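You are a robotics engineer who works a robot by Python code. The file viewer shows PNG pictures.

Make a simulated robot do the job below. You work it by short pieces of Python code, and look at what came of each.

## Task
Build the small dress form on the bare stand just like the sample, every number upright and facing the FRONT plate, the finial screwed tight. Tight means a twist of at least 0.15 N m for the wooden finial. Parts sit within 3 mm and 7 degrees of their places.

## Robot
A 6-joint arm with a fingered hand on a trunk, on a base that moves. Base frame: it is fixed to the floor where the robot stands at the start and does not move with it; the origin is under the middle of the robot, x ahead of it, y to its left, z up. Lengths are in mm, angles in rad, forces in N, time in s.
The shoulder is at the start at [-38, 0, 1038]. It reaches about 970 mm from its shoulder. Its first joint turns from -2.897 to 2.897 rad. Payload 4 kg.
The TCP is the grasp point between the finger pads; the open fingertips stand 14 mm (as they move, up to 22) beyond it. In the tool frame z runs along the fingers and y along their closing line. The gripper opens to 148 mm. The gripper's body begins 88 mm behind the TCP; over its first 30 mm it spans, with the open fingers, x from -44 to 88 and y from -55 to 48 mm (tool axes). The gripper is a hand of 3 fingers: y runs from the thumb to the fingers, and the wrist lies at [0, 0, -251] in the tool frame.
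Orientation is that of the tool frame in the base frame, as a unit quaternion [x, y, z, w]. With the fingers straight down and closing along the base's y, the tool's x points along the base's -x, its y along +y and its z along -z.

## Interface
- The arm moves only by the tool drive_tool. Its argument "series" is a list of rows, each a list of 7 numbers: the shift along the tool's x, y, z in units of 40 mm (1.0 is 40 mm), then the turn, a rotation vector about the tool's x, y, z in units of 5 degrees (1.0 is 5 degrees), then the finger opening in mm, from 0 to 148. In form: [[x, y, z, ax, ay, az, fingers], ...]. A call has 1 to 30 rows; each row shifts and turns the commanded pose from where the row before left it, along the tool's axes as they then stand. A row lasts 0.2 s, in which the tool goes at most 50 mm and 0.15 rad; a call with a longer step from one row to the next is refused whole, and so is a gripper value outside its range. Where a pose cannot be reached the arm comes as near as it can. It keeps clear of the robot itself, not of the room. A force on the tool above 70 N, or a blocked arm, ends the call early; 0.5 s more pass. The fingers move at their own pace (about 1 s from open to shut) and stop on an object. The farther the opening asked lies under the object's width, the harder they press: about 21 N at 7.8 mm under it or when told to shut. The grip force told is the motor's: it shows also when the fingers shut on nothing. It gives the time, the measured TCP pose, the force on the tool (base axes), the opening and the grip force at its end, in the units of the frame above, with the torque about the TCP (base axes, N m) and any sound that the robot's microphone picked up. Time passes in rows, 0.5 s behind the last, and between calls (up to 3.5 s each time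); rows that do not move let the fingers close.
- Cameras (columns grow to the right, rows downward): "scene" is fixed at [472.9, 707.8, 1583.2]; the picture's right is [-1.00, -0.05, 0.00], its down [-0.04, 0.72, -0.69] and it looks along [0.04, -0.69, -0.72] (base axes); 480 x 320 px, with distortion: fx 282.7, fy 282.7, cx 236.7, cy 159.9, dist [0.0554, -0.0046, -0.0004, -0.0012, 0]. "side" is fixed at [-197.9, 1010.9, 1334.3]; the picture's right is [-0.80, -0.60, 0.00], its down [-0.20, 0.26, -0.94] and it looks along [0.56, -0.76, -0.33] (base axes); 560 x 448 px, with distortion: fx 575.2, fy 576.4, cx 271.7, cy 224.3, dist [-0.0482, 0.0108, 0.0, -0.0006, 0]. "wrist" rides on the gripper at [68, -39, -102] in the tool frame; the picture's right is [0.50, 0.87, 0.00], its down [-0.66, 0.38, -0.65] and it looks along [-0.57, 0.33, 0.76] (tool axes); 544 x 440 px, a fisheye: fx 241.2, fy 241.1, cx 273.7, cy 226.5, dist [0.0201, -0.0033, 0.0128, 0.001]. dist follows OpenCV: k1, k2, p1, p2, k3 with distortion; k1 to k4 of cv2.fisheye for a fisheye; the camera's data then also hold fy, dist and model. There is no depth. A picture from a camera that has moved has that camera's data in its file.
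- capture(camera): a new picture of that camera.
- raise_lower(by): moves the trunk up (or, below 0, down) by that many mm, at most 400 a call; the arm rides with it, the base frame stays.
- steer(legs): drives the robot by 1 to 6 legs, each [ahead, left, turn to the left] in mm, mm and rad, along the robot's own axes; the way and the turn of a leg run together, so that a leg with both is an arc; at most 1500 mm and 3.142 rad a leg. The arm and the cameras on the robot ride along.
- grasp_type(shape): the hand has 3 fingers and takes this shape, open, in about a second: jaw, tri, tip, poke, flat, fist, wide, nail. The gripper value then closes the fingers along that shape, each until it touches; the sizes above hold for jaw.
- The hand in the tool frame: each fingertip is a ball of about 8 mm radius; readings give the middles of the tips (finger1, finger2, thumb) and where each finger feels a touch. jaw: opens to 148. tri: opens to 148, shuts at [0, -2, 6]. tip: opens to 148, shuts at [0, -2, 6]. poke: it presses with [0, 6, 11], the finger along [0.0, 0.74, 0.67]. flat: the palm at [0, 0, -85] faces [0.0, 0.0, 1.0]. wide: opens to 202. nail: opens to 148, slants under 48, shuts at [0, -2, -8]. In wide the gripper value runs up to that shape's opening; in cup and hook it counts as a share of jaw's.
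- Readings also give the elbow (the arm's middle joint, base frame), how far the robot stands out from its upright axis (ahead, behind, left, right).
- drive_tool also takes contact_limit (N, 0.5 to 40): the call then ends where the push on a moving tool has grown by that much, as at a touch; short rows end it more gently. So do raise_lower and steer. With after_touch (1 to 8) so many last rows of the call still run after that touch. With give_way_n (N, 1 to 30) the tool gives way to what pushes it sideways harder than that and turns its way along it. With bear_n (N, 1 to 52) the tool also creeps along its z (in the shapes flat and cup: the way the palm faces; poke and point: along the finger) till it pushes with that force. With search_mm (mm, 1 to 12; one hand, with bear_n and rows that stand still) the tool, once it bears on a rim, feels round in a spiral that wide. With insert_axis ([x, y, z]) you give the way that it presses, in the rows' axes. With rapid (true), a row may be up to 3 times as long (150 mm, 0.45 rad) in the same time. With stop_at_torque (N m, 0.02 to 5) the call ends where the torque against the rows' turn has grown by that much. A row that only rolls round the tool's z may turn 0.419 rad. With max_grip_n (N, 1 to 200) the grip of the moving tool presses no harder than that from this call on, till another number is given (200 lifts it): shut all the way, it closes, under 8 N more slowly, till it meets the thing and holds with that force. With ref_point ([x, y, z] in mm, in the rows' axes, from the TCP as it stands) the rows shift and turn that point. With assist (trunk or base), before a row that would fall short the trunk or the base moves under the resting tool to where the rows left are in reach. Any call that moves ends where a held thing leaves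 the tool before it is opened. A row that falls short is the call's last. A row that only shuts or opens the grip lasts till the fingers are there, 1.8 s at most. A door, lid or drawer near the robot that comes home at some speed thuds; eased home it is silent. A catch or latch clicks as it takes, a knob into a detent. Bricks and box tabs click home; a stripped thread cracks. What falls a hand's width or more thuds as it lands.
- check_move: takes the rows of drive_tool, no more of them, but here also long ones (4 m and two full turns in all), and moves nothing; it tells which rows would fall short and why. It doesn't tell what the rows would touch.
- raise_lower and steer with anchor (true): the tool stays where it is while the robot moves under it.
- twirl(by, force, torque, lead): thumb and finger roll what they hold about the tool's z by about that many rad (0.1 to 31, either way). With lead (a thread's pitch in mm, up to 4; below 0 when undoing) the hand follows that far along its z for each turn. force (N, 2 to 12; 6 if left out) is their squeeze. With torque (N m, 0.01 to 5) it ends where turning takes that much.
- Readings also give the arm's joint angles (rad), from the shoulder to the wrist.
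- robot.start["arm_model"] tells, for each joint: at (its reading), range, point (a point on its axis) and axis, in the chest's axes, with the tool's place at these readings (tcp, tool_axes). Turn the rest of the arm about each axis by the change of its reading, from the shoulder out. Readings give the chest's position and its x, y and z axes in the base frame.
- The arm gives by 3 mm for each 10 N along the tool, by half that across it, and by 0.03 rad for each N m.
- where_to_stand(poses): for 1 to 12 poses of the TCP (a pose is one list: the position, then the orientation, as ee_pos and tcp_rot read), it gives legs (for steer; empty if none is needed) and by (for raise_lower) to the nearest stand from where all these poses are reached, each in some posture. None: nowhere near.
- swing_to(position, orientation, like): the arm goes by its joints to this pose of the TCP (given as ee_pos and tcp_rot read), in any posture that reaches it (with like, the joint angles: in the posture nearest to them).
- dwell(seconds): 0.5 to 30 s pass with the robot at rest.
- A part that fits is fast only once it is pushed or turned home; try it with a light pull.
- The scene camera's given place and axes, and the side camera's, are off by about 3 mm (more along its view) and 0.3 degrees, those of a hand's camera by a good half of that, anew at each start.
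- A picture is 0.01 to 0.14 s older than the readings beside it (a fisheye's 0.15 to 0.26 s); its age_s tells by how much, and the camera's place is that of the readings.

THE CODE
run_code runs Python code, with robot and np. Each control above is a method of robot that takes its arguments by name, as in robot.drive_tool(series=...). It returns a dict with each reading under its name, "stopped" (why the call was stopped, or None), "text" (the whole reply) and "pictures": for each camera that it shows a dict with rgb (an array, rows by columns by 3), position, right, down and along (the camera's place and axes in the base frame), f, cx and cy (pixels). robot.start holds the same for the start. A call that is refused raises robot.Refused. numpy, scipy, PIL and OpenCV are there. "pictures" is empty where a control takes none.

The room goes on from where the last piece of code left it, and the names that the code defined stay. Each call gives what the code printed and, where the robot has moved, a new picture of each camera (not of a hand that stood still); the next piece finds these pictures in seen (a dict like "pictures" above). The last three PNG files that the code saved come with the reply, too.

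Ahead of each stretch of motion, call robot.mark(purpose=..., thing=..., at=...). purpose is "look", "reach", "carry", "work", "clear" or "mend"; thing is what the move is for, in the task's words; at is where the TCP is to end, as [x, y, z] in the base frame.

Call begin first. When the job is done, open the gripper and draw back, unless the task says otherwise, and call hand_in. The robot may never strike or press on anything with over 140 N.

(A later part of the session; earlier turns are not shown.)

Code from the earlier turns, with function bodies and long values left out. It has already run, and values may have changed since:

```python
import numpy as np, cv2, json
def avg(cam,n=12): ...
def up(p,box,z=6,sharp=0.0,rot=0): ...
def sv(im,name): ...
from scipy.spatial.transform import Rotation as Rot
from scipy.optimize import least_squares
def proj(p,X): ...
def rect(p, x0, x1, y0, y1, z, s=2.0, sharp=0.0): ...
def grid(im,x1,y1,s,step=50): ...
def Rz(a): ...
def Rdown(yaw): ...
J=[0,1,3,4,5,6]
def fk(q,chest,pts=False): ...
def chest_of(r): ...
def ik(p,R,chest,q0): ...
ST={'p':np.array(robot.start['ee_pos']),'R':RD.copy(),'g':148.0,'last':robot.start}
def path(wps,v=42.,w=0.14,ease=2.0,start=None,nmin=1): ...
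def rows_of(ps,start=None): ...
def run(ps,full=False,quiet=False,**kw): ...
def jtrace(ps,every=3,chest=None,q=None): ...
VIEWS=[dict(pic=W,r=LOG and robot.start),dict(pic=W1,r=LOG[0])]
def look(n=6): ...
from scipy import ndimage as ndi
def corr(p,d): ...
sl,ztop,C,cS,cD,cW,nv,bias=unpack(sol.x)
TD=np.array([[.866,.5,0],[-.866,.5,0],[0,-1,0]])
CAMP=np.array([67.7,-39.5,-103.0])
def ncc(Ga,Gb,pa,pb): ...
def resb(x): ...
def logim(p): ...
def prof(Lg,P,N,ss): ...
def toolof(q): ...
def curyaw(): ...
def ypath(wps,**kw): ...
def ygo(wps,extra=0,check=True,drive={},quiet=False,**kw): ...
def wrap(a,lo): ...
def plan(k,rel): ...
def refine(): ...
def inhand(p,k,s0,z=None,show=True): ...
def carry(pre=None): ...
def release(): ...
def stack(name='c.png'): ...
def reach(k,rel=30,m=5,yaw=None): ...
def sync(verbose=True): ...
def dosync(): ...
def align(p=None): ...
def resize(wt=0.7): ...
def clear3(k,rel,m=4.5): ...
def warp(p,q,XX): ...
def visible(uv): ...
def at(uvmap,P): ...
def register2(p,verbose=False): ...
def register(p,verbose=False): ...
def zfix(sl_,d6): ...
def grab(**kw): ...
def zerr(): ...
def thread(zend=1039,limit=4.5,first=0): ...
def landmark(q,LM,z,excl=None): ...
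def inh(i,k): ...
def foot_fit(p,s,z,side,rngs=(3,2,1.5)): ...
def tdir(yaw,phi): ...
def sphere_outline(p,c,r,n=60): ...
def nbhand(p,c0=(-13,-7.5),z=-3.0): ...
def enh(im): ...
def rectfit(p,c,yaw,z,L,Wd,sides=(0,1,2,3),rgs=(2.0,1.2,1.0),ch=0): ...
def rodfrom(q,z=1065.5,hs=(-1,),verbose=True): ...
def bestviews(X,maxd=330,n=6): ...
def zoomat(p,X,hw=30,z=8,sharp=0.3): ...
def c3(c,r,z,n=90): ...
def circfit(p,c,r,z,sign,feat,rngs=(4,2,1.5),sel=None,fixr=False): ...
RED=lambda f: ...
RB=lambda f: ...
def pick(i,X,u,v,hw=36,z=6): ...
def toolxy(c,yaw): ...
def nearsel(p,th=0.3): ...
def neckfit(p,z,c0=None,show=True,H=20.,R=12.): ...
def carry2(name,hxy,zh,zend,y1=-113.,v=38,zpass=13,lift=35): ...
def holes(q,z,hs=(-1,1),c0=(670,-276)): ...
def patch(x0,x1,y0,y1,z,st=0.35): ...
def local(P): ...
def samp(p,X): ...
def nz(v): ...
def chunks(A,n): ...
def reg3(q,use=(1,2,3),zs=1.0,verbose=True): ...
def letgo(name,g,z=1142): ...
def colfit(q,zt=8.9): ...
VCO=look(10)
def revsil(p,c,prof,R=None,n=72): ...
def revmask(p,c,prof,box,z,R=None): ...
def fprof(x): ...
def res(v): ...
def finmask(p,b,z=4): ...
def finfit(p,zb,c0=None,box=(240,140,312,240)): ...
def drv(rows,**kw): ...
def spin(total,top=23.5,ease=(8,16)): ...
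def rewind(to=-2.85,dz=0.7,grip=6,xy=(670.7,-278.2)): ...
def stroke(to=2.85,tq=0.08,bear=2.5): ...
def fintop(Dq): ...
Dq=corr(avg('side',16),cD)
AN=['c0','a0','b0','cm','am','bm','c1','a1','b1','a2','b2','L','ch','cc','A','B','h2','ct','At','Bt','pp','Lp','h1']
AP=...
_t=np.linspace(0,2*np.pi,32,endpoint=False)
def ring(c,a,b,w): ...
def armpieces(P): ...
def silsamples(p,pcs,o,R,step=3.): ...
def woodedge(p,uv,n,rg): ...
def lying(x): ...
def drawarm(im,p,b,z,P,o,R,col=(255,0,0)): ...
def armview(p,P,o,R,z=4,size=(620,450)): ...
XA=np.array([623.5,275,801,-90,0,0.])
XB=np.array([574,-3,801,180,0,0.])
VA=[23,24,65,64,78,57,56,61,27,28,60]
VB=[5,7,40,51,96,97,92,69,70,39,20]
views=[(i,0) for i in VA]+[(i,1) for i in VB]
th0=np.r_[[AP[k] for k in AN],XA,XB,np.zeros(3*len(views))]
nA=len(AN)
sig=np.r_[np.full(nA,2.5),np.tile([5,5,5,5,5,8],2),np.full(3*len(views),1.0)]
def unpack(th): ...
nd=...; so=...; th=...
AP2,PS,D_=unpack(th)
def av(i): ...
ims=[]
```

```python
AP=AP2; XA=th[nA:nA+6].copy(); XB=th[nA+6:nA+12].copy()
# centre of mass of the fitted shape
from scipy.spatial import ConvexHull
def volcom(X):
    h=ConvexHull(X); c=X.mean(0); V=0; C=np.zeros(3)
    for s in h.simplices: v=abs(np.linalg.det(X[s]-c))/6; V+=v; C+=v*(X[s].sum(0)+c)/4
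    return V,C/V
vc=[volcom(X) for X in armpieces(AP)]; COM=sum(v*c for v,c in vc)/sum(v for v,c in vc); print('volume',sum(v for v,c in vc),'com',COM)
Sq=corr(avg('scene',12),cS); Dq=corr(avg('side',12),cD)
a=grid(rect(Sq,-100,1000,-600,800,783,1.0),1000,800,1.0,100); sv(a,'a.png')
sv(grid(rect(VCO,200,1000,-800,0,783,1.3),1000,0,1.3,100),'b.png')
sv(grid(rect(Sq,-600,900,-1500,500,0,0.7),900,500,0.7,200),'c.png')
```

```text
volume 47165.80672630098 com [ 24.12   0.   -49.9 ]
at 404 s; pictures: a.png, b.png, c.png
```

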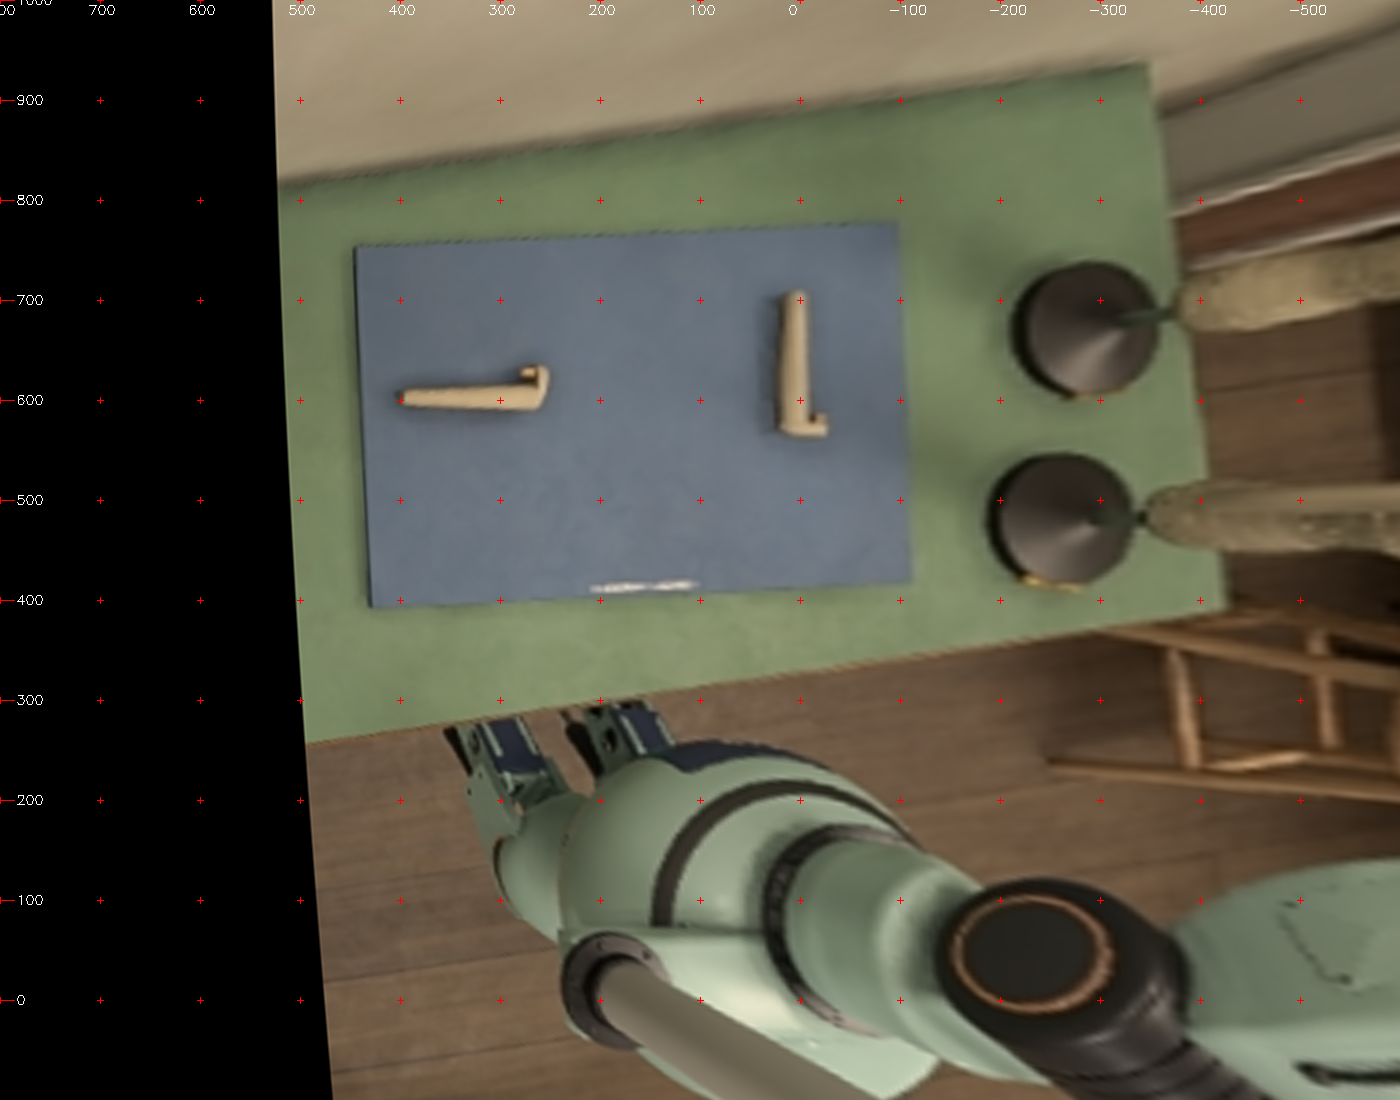

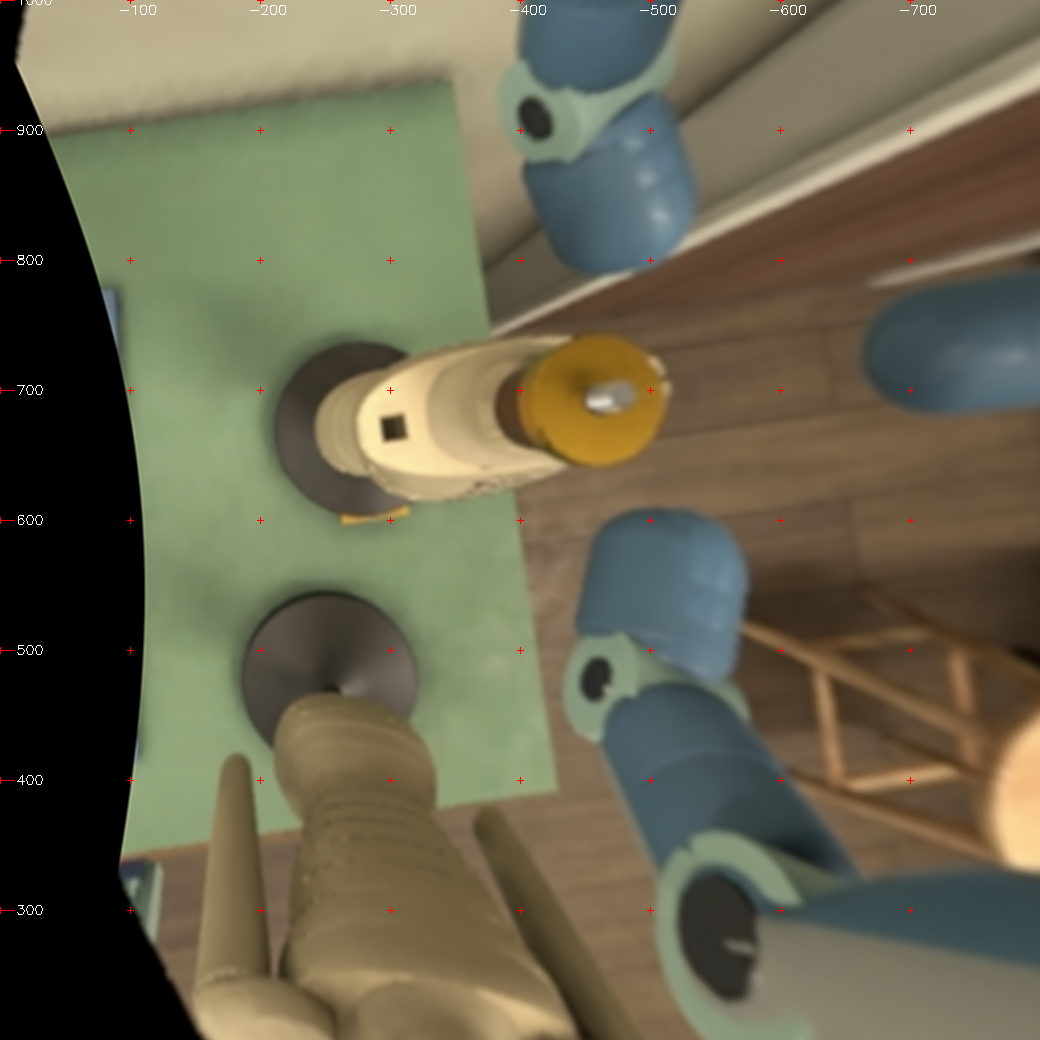

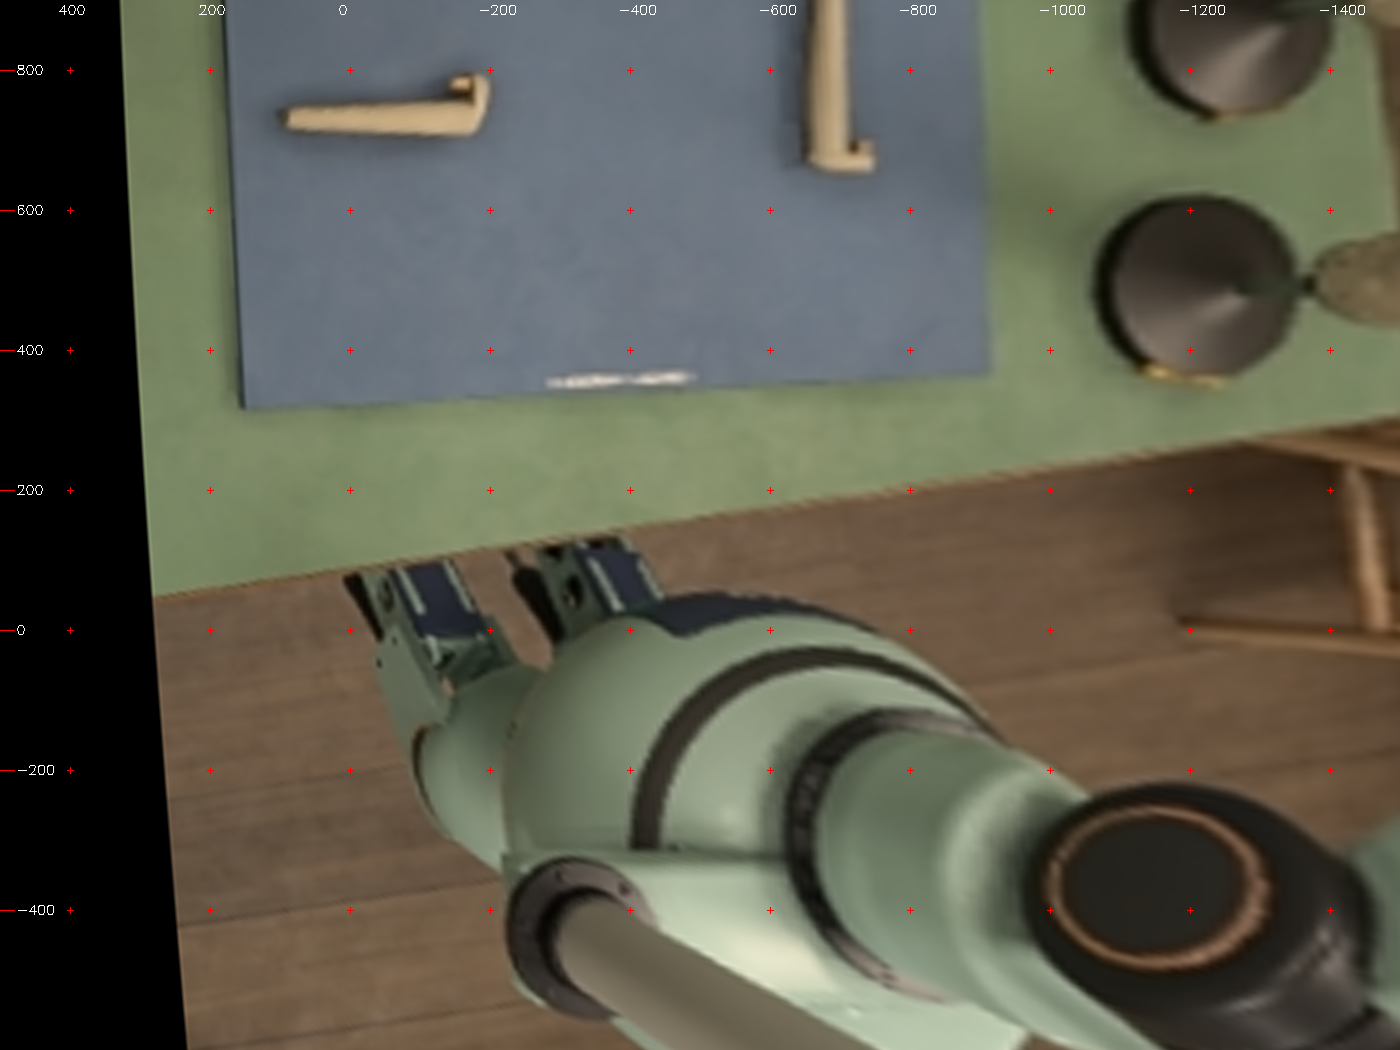

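```python
def edgeline(p,y0,y1,xg=lambda y:330-0.146*y,rg=15):
    P=[]
    for y in np.arange(y0,y1,4.):
        xs=xg(y)+np.arange(-rg,rg,.2); uv=proj(p,np.c_[xs,np.full(len(xs),y),np.full(len(xs),ZTAB)])
        if uv.min()<3 or uv[:,0].max()>p['rgb'].shape[1]-4 or uv[:,1].max()>p['rgb'].shape[0]-4: continue
        C=np.stack([ndi.map_coordinates(p['f32'][...,c],[uv[:,1],uv[:,0]],order=1) for c in range(3)],-1); gr=(C[:,1]-C[:,0])/(C.mean(1)+5)
        g=np.gradient(ndi.gaussian_filter1d(C[:,1]-0.7*C[:,0],3)); j=g.argmax()
        if 10<j<len(xs)-15 and gr[j+12]>0.05 and gr[max(0,j-20)]<0 and C[j+12,1]>C[j+12,2]*1.25: P.append((xs[j],y))
    P=np.array(P); so=least_squares(lambda v:P[:,0]-v[0]-v[1]*(P[:,1]+160),[353,-0.146],loss='cauchy',f_scale=.5); return so.x,len(P),np.median(np.abs(so.fun))
ZTAB=783.2
print(edgeline(Sq,-400,480)); print(edgeline(VCO,-420,-90))
for i in (1,2,3,4,7,11,12,36):
    try: print(i,VIEWS[i]['pic']['position'].round(),edgeline(VIEWS[i]['pic'],-300,100))
    except Exception as e: print(i,'-')
EN_=np.array([np.cos(np.radians(8.3)),np.sin(np.radians(8.3)),0]); EE=np.array([-EN_[1],EN_[0],0]); UP=np.array([0,0,1.])
def Rtool(z,my): z=np.array(z,float); z/=np.linalg.norm(z); y=-(my-z*(my@z)); y/=np.linalg.norm(y); return np.stack([np.cross(y,z),y,z],1)   # my: the thumb's side
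ch=chest_of(ST['last']); E0=np.array([353.4,-160,ZTAB])
pV=E0+27*EN_+7*EE+15*UP; qV,e=ik(pV,Rdown(8.3),ch,[0.8,0.3,0,2.2,0.3,0.4,-2.5]); print('set down',pV,qV[J],e)
pH=E0-26*EN_-15*EE+12*UP
for nm,a in (('thumb up',0),('finger1 up',-120),('finger2 up',120)):
    RH=Rtool(EN_,UP)@Rz(a); ps=path([(pV+[0,0,45],None,50),(pH-50*EN_+[0,0,55],Rot.from_matrix(RH).as_matrix(),50),(pH,RH,50)],start=(pV,Rdown(8.3),50.))
    print(nm,len(ps),'thumb dir',(-RH[:,1]).round(2),'f1',(RH@TD[0]).round(2),'cam',(RH@CAMP).round()); jtrace(ps,4,q=qV)
```

```text
(array([356.03,  -0.15]), 18, np.float64(0.2453840230855846))
(array([353.22,  -0.15]), 20, np.float64(0.16244324045320857))
1 [ 270. -174.  979.] (array([350.01,  -0.14]), 37, np.float64(0.07618466061337958))
2 [ 195.  -76. 1096.] (array([343.71,  -0.15]), 97, np.float64(0.193155306248336))
3 [ 397.  -15. 1098.] (array([353.86,  -0.15]), 50, np.float64(0.09027482515012647))
4 [439. -81. 949.] (array([351.19,  -0.15]), 34, np.float64(0.050353456951709674))
7 [404. -54. 919.] (array([354.29,  -0.16]), 11, np.float64(0.13950104061855484))
11 [367. -24. 907.] (array([352.36,  -0.15]), 39, np.float64(0.04788632486008115))
12 [367. -24. 907.] (array([352.04,  -0.15]), 39, np.float64(0.057241449473808714))
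36 -
set down [ 379.11 -149.18  798.2 ] [ 0.76  0.37  2.49  0.55  0.2  -3.  ] 5.172641313110561
thumb up 20 thumb dir [-0. -0.  1.] f1 [ 0.13 -0.86 -0.5 ] cam [-92. -82.  40.]
0 [ 379.11 -149.18  814.28] [ 0.78  0.32  2.5   0.53  0.23 -3.  ] 0.2
4 [ 368.51 -153.11  846.44] [ 0.72  0.14  2.57  0.38  0.11 -3.  ] 69.6
8 [ 335.74 -165.27  848.86] [ 1.55  0.6   2.57 -1.45 -0.95 -2.48] 83.9
12 [ 299.82 -178.59  849.94] [ 1.88  0.83  2.57 -1.74 -1.26 -3.  ] 38.2
16 [ 280.6  -185.72  850.2 ] [ 1.88  1.06  2.16 -2.09 -1.6  -3.  ] 85.2
19 [ 329.84 -178.6   795.2 ] [ 1.67  1.22  2.01 -1.96 -1.64 -3.  ] 111.8
finger1 up 25 thumb dir [-0.13  0.86 -0.5 ] f1 [ 0. -0.  1.] cam [-112.   52.   39.]
0 [ 379.11 -149.18  814.32] [ 0.78  0.32  2.5   0.53  0.23 -3.  ] 0.2
4 [ 372.78 -151.52  845.82] [ 1.    0.34  2.37  0.63  0.66 -2.98] 0.0
8 [ 351.55 -159.4   848.06] [ 1.25  0.54  2.25  0.74  1.   -2.93] 0.0
12 [ 323.55 -169.79  849.38] [ 1.48  0.77  2.16  0.8   1.28 -2.81] 0.0
16 [ 297.42 -179.49  850.  ] [ 1.67  0.99  2.13  0.88  1.48 -2.63] 0.0
20 [ 281.77 -185.29  850.19] [ 1.84  1.15  2.19  1.01  1.58 -2.45] 0.0
24 [ 329.84 -178.6   795.2 ] [ 1.7   1.35  2.19  1.26  1.62 -2.5 ] 0.0
finger2 up 16 thumb dir [ 0.13 -0.86 -0.5 ] f1 [-0.13  0.86 -0.5 ] cam [-102.  -15.  -78.]
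0 [ 379.11 -149.18  814.93] [ 0.78  0.32  2.5   0.53  0.24 -3.  ] 0.0
4 [ 360.87 -155.94  847.22] [ 0.91  0.13  2.48  0.66  0.51 -3.  ] 99.6
8 [ 313.01 -173.7   849.61] [ 1.2   0.09  2.41  0.83  0.85 -3.  ] 227.5
12 [ 280.93 -185.6   850.2 ] [ 1.65  0.53  2.09  1.01  1.45 -3.  ] 314.0
15 [ 329.84 -178.6   795.2 ] [ 1.52  0.85  1.85  1.11  1.49 -3.  ] 334.8
at 404 s; pictures: none, as the robot has not moved
```

```python
E0=np.array([352.8,-162,ZTAB]); YE=-171.7
pV=E0+42*EN_+6*EE+15.3*UP; pH=E0-26.5*EN_-12*EE+11*UP; RH=Rtool(EN_,UP)
def jroll(p,z,j7,ch,q0):
    """tool frame at p with axis z whose roll gives this last-joint angle"""
    def f(x): q=np.zeros(7); q[J]=np.r_[x,j7]; pp,RR=fk(q,ch); return np.r_[pp-p,300*(RR[:,2]-z)]
    s=least_squares(f,np.array(q0)[J][:5]); q=np.zeros(7); q[J]=np.r_[s.x,j7]; return fk(q,ch)[1],q
qV,e=ik(pV,Rdown(YE),ch,[0.8,0.3,0,2.2,0.3,0.4,0.2]); qH,e2=ik(pH,RH,ch,[1.7,1.3,0,2.2,1.26,1.6,-0.4]); print(qV[J],e,qH[J],e2)
oB,RB_=lying(XB); pB=oB+RB_@[31.4,0,-70]+[0,0,5.3]
seq=[(ST['p']+[0,0,35],ST['R'],50.),(np.array([660,-120,1100.]),Rdown(-175),50.),(pB+[0,0,30],Rdown(-182),50.),(pB,Rdown(-182),30.),(pB+[0,0,50],Rdown(-182),30.),(pV+[0,30,45],Rdown(YE),30.),(pV,Rdown(YE),30.),(pV+[0,0,45],Rdown(YE),60.),
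     (pH-20*EN_+[0,0,60],Rot.from_matrix([Rdown(YE),RH]).mean().as_matrix(),50.),(pH-50*EN_+[0,0,10],RH,44.),(pH,RH,44.),(pH+[0,0,40],RH,20.)]
print(robot.check_move(series=rows_of(seq))['text'])
for i,(p_,R_,g) in enumerate(seq[6:]): pass
jtrace(seq[6:],1,q=qV)
```

```text
[0.74 0.38 2.46 0.58 0.21 0.12] 3.8771989562992615e-13 [ 1.7   1.35  2.18  1.25  1.62 -0.4 ] 2.4328879153539075e-13
every row is in reach
fingertips at the last pose, as now bent (base frame): [[334.0, -192.0, 825.0], [330.0, -163.0, 825.0], [332.0, -177.0, 852.0]]
0 [ 393.49 -150.    798.5 ] [0.74 0.38 2.46 0.58 0.21 0.12] 0.0
1 [ 393.49 -150.    843.5 ] [0.76 0.24 2.46 0.36 0.34 0.34] 0.0
2 [ 308.52 -180.59  854.2 ] [ 1.57  0.63  2.34  0.95  1.08 -0.41] 0.0
3 [ 278.83 -184.92  804.2 ] [ 1.87  1.33  2.15  1.1   1.59 -0.33] 0.0
4 [ 328.31 -177.7   794.2 ] [ 1.7   1.35  2.18  1.25  1.62 -0.4 ] 0.0
5 [ 328.31 -177.7   834.2 ] [ 1.73  1.24  2.27  1.23  1.62 -0.38] 0.0
at 404 s; pictures: scene, wrist, side
```

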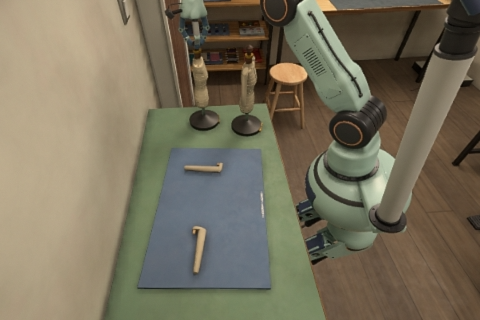

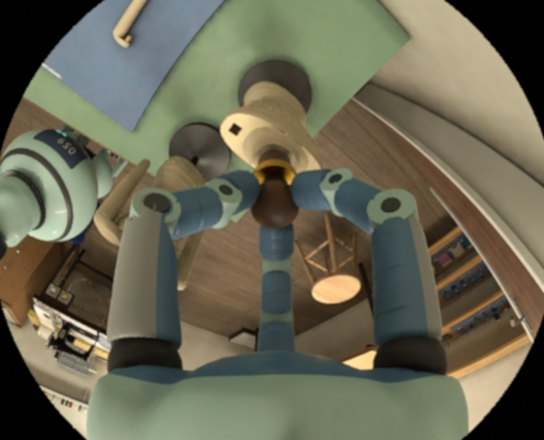

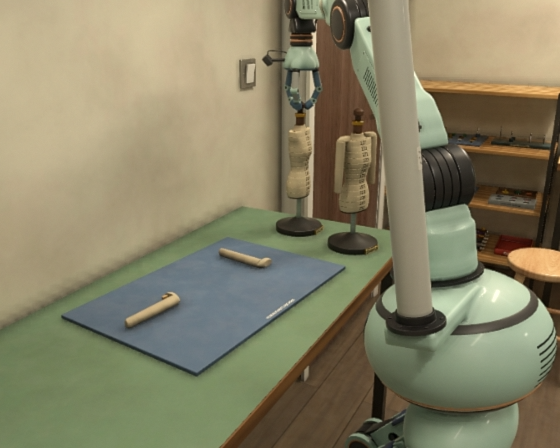

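```python
ST['yaw']=wrap(curyaw(),-290); t=ST['p'][:2].copy(); robot.mark(purpose='clear',thing='finial',at=[t[0],t[1],1163])
ps=[(ST['p'],ST['R'],46.)]; ps+=path([([t[0],t[1],1163],None,52.)],v=30,start=ps[-1]); r=run(ps,max_grip_n=6); dosync(); VFI=look(10)
def lyingyaw(R_): return wrap(np.degrees(np.arctan2(-R_[1,2],-R_[0,2]))-180,-290)
def approach(name,X):
    o,R_=lying(X); yw=lyingyaw(R_); c=toolxy(o+R_@[31.6,0,-70],yw); y0=ST['yaw']; a=np.array([ST['p'][0]-10,max(-170,ST['p'][1]+60)]); mid=0.45*a+0.55*c; print(yw,c)
    robot.mark(purpose='reach',thing=name,at=[c[0],c[1],804.5])
    r=ygo([([*a,ST['p'][2]-8],y0+0.15*(yw-y0),None),([*mid,1000],y0+0.6*(yw-y0),52),([*c,865],yw,52),([*c,835],yw,52)],extra=1,w=8.4); dosync(); return look(6)
def armfit(p,o,R_,sg=(4,4,0.6,1,1,4),rgs=(6,4,2,1.5),centre=(25,0,-55),edge=woodedge,verbose=True):
    """6-dof fit; sg: priors for the shift and the turn (deg) in world axes"""
    pcs=armpieces(AP); X=np.concatenate(pcs); c=np.array(centre,float); x=np.zeros(6)
    def pose_(x): Rn=Rot.from_rotvec(np.radians(x[3:])).as_matrix()@R_; return o+R_@c+x[:3]-Rn@c,Rn
    for rg in rgs:
        a,b,t,k,uv,n=silsamples(p,pcs,*pose_(x),2.); e,ok=edge(p,uv,n,rg); Xs=((1-t)*X[a]+t*X[b])[ok]; e=e[ok]; n=n[ok]
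        def f(x): oo,RR=pose_(x); d=((proj(p,Xs@RR.T+oo)-e)*n).sum(1)/0.5; return np.r_[np.sign(d)*np.sqrt(np.log1p(d*d)+1e-12)*0.6,x/np.array(sg)]
        so=least_squares(f,x); x=so.x
    oo,RR=pose_(x)
    if verbose: print('  armfit',x.round(2),'n',ok.sum(),'of',len(ok),'med px',np.median(np.abs(((proj(p,Xs@RR.T+oo)-e)*n).sum(1))).round(2),'sd',np.sqrt(np.diag(np.linalg.inv(so.jac.T@so.jac))).round(2))
    return oo,RR
p=approach('arm',XB); oB,RB_=armfit(p,*lying(XB)); sv(armview(p,AP,oB,RB_,z=4,size=(1500,900)),'a.png'); print(oB,lyingyaw(RB_),toolof(p)[0],ST['p'])
```

```text
t 405.8 stop: None | pos [ 670.8 -278.7 1163.6] err [ 0.45 -0.67  0.6 ] rot err deg [ 0.07 -0.    0.17]
   F [0.6, -0.1, 0.0] T [0.03, -0.01, -0.01] w 52.2 gf 0.1 tips [[30.2, 17.0, 5.3], [-28.8, 16.9, 6.8], [-0.5, -34.2, 6.1]] q [0.658, 0.564, 0.0, 0.752, 0.106, 1.695, 0.656]
    {"joints allow a turn about the tool's z of": [2.269, -3.665]}
sync 14 [-0.05 -0.17 -0.01] [-0.02 -0.02 -0.03] rms 0.28
-182.15178661251025 [641.42  27.45]
t 409.2 stop: None | pos [639.8  28.8 836.1] err [-1.62  1.35  1.1 ] rot err deg [-0.12 -0.11 -0.03]
   F [0.5, 0.0, 0.1] T [0.01, 0.02, -0.01] w 52.7 gf 0.2 tips [[30.2, 17.0, 5.3], [-28.8, 16.9, 6.8], [-0.5, -34.2, 6.1]] q [0.068, 0.464, 0.0, 1.92, 0.014, 0.586, 1.534]
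    {"joints allow a turn about the tool's z of": [1.396, -4.538]}
sync 14 [0.16 0.05 0.  ] [-0.01  0.01  0.01] rms 0.26
  armfit [ 2.32 -1.02  0.68  0.34 -0.2   0.11] n 196 of 230 med px 0.11 sd [0.16 0.13 0.39 0.88 0.45 0.15]
[574.48  -1.89 799.26] -182.0393298481764 [640.08  26.73 835.98] [641.57  27.5  835.  ]
at 409 s; pictures: scene, wrist, side, a.png
```

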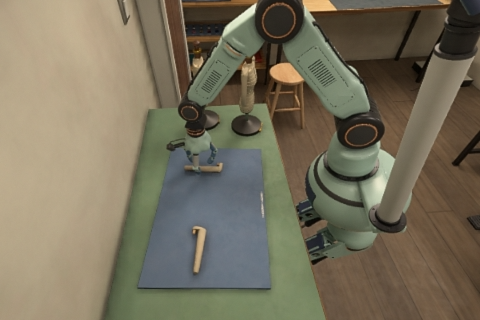

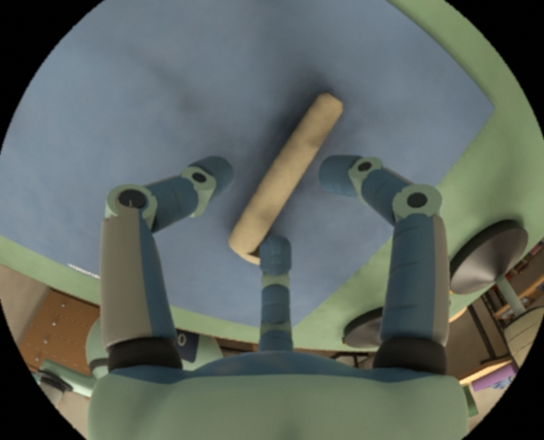

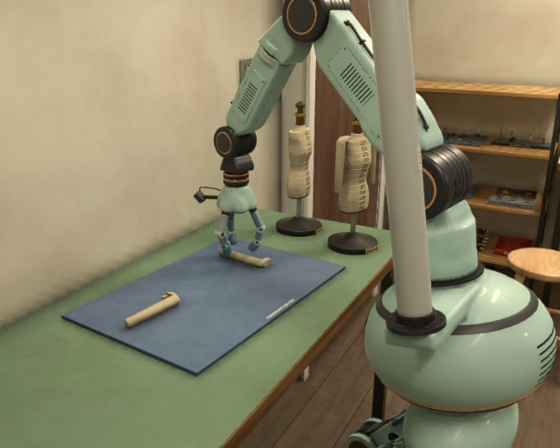

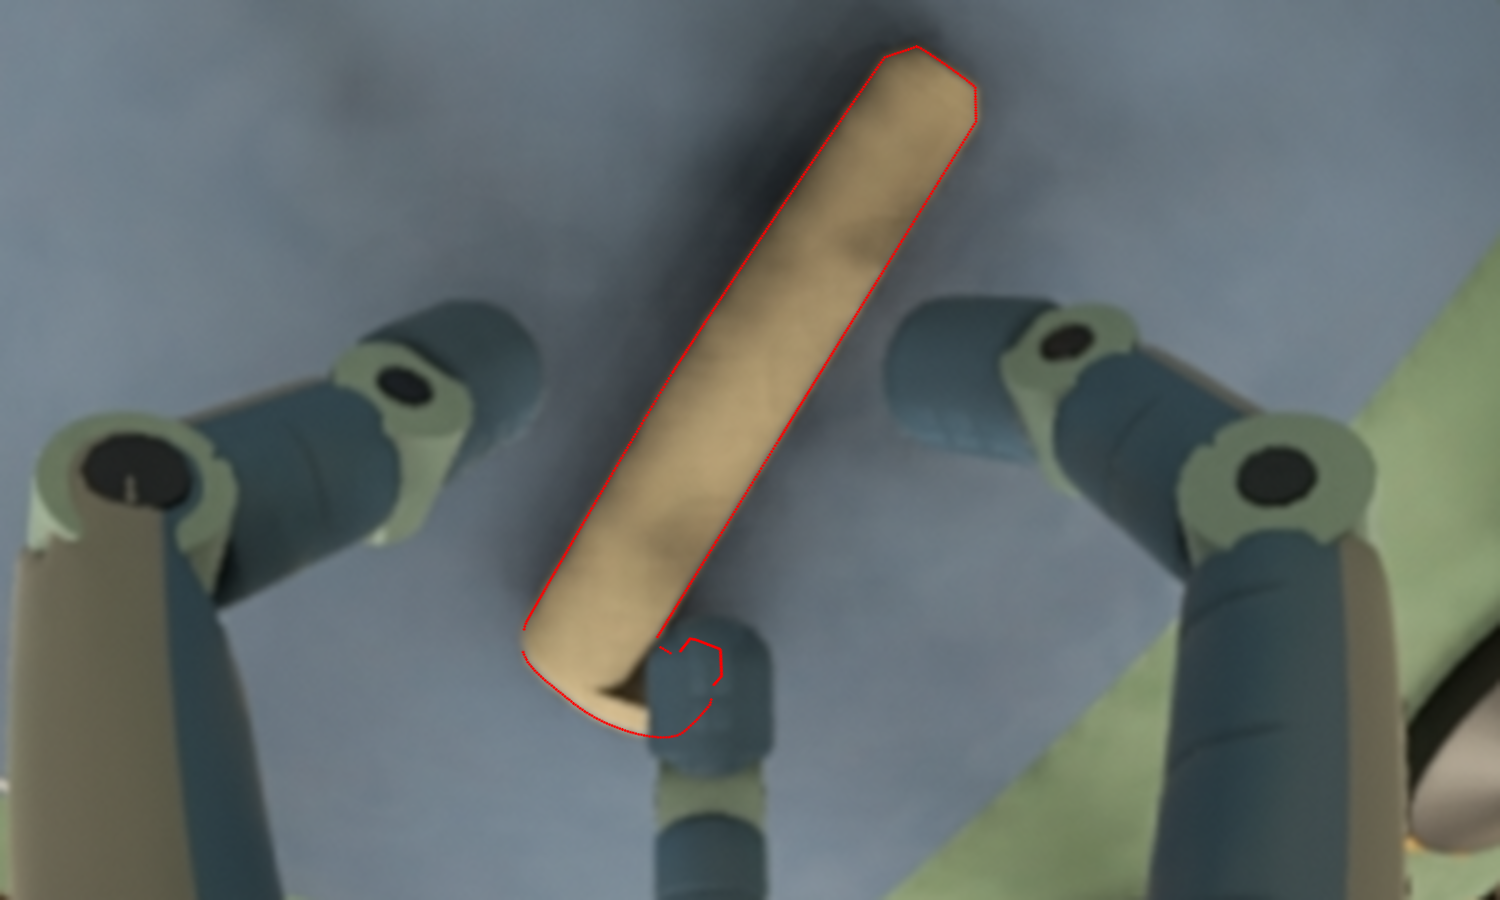

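```python
def grabarm(o,R_,p,zg=804.3):
    yw=lyingyaw(R_)+4.5; pc=toolof(p)[0]; c=toolxy(o+R_@[21.3,0,-70],yw)+0.7*(ST['p']-pc)[:2]; print(yw,c)
    ps,y=ypath([([*c,822],yw,52),([*c,zg],yw,52)],v=13); ST['yaw']=y
    ps+=[(ps[-1][0],ps[-1][1],float(x)) for x in (47,42,37.5,33.5,30,26.5,23,20,20,20)]
    r=run(ps,max_grip_n=6); dosync(); q=look(6); o2,R2=armfit(q,o,R_,sg=(3,3,1,1,2,3),rgs=(4,2,1.5))
    pc,Rc=toolof(q); sv(armview(q,AP,o2,R2,z=4,size=(1500,1000)),'a.png'); return Rc.T@(o2-pc),Rc.T@R2
oh,Rh=grabarm(oB,RB_,VIEWS[-1]['pic']); print(oh,Rh.round(3))
```

```text
-177.5393298481764 [644.47  16.56]
t 413.5 stop: None | pos [644.3  17.4 805.6] err [-0.17  0.84  1.3 ] rot err deg [-0.11 -0.   -0.05]
   F [-0.3, -0.6, 0.9] T [-0.02, -0.01, -0.03] w 28.2 gf 5.4 tips [[14.0, 9.9, 3.9], [-11.6, 9.7, 4.1], [-0.3, -23.3, 5.4]] q [0.091, 0.536, 0.0, 1.901, 0.024, 0.536, 1.422]
    {'mean force': [0.21, -0.12, 0.25], 'touch': [[13.9, 4.2, 5.6], [-11.9, 4.2, 4.9], [-1.2, -17.0, 6.1]], "joints allow a turn about the tool's z of": [1.571, -4.363]}
sync 14 [-0.03  0.06 -0.13] [ 0.01 -0.04 -0.02] rms 0.27
  armfit [-0.5   1.58  2.03 -0.41 -0.58 -0.13] n 223 of 261 med px 0.27 sd [0.13 0.13 0.35 0.66 0.38 0.13]
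[-70.05  14.18   5.76] [[ 0.08  0.01 -1.  ]
 [-1.   -0.01 -0.08]
 [-0.02  1.    0.01]]
at 414 s; pictures: scene, wrist, side, a.png
```

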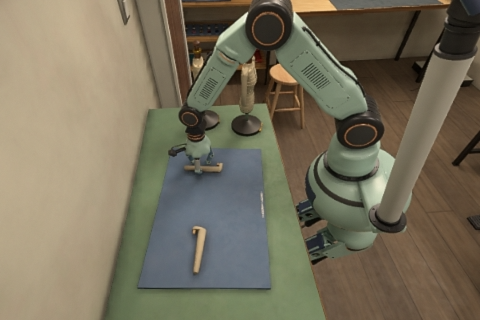

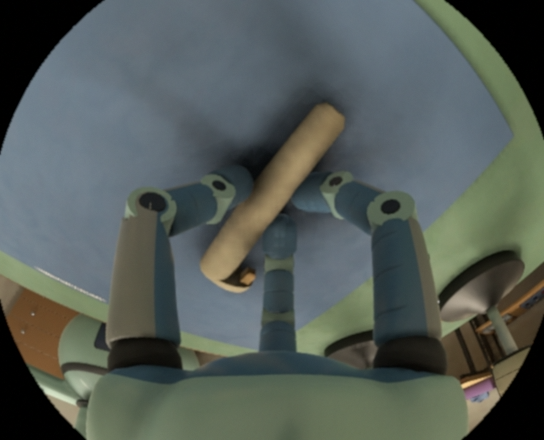

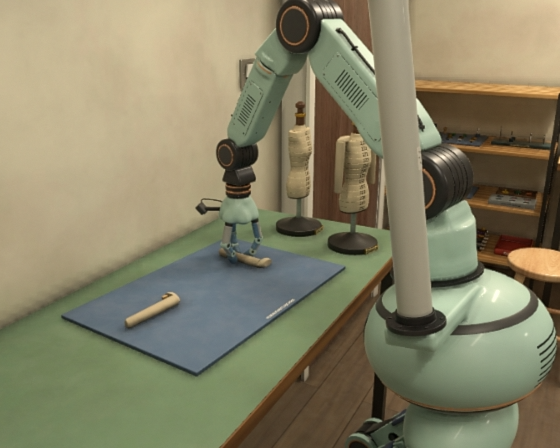

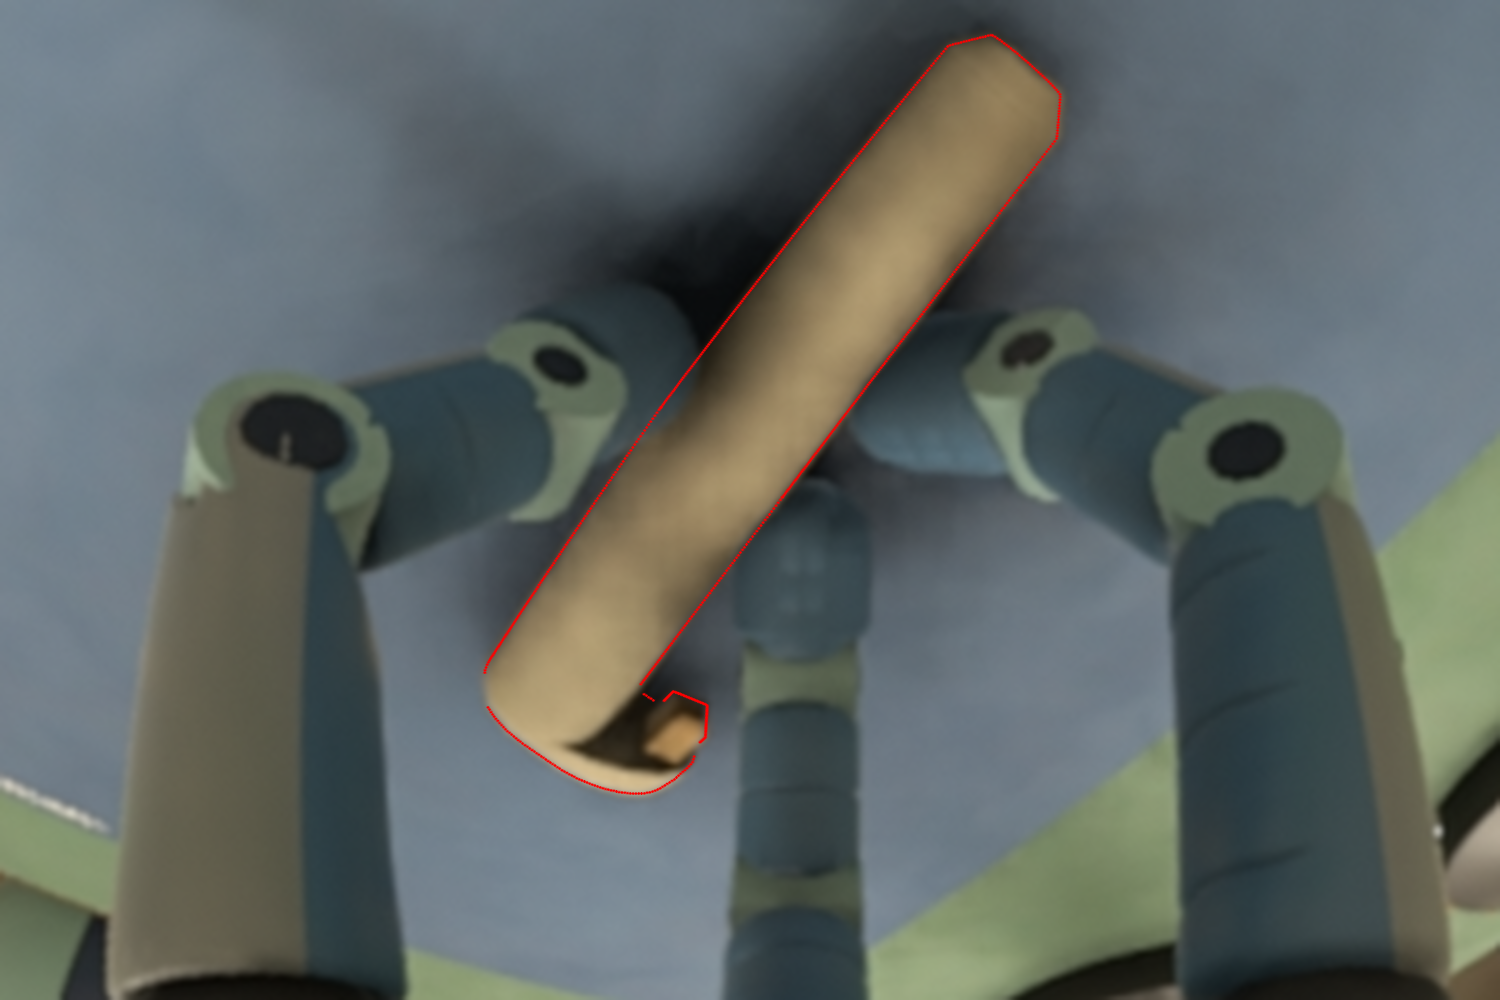

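```python
q=avg('wrist',6); s=avg('scene',6); d=avg('side',6)
sv(up(q,(0,0,544,440),3,0.3),'a.png'); sv(up(s,(100,40,400,280),5,0.3),'b.png'); sv(up(d,(100,60,560,448),3,0.3),'c.png')
print(oh,Rh,E0,EN_,EE,pV,pH,RH)
```

```text
[-70.05  14.18   5.76] [[ 0.08  0.01 -1.  ]
 [-1.   -0.01 -0.08]
 [-0.02  1.    0.01]] [ 352.8 -162.   783.2] [0.99 0.14 0.  ] [-0.14  0.99  0.  ] [ 393.49 -150.    798.5 ] [ 328.31 -177.7   794.2 ] [[ 0.14 -0.    0.99]
 [-0.99 -0.    0.14]
 [ 0.   -1.    0.  ]]
at 414 s; pictures: a.png, b.png, c.png
```

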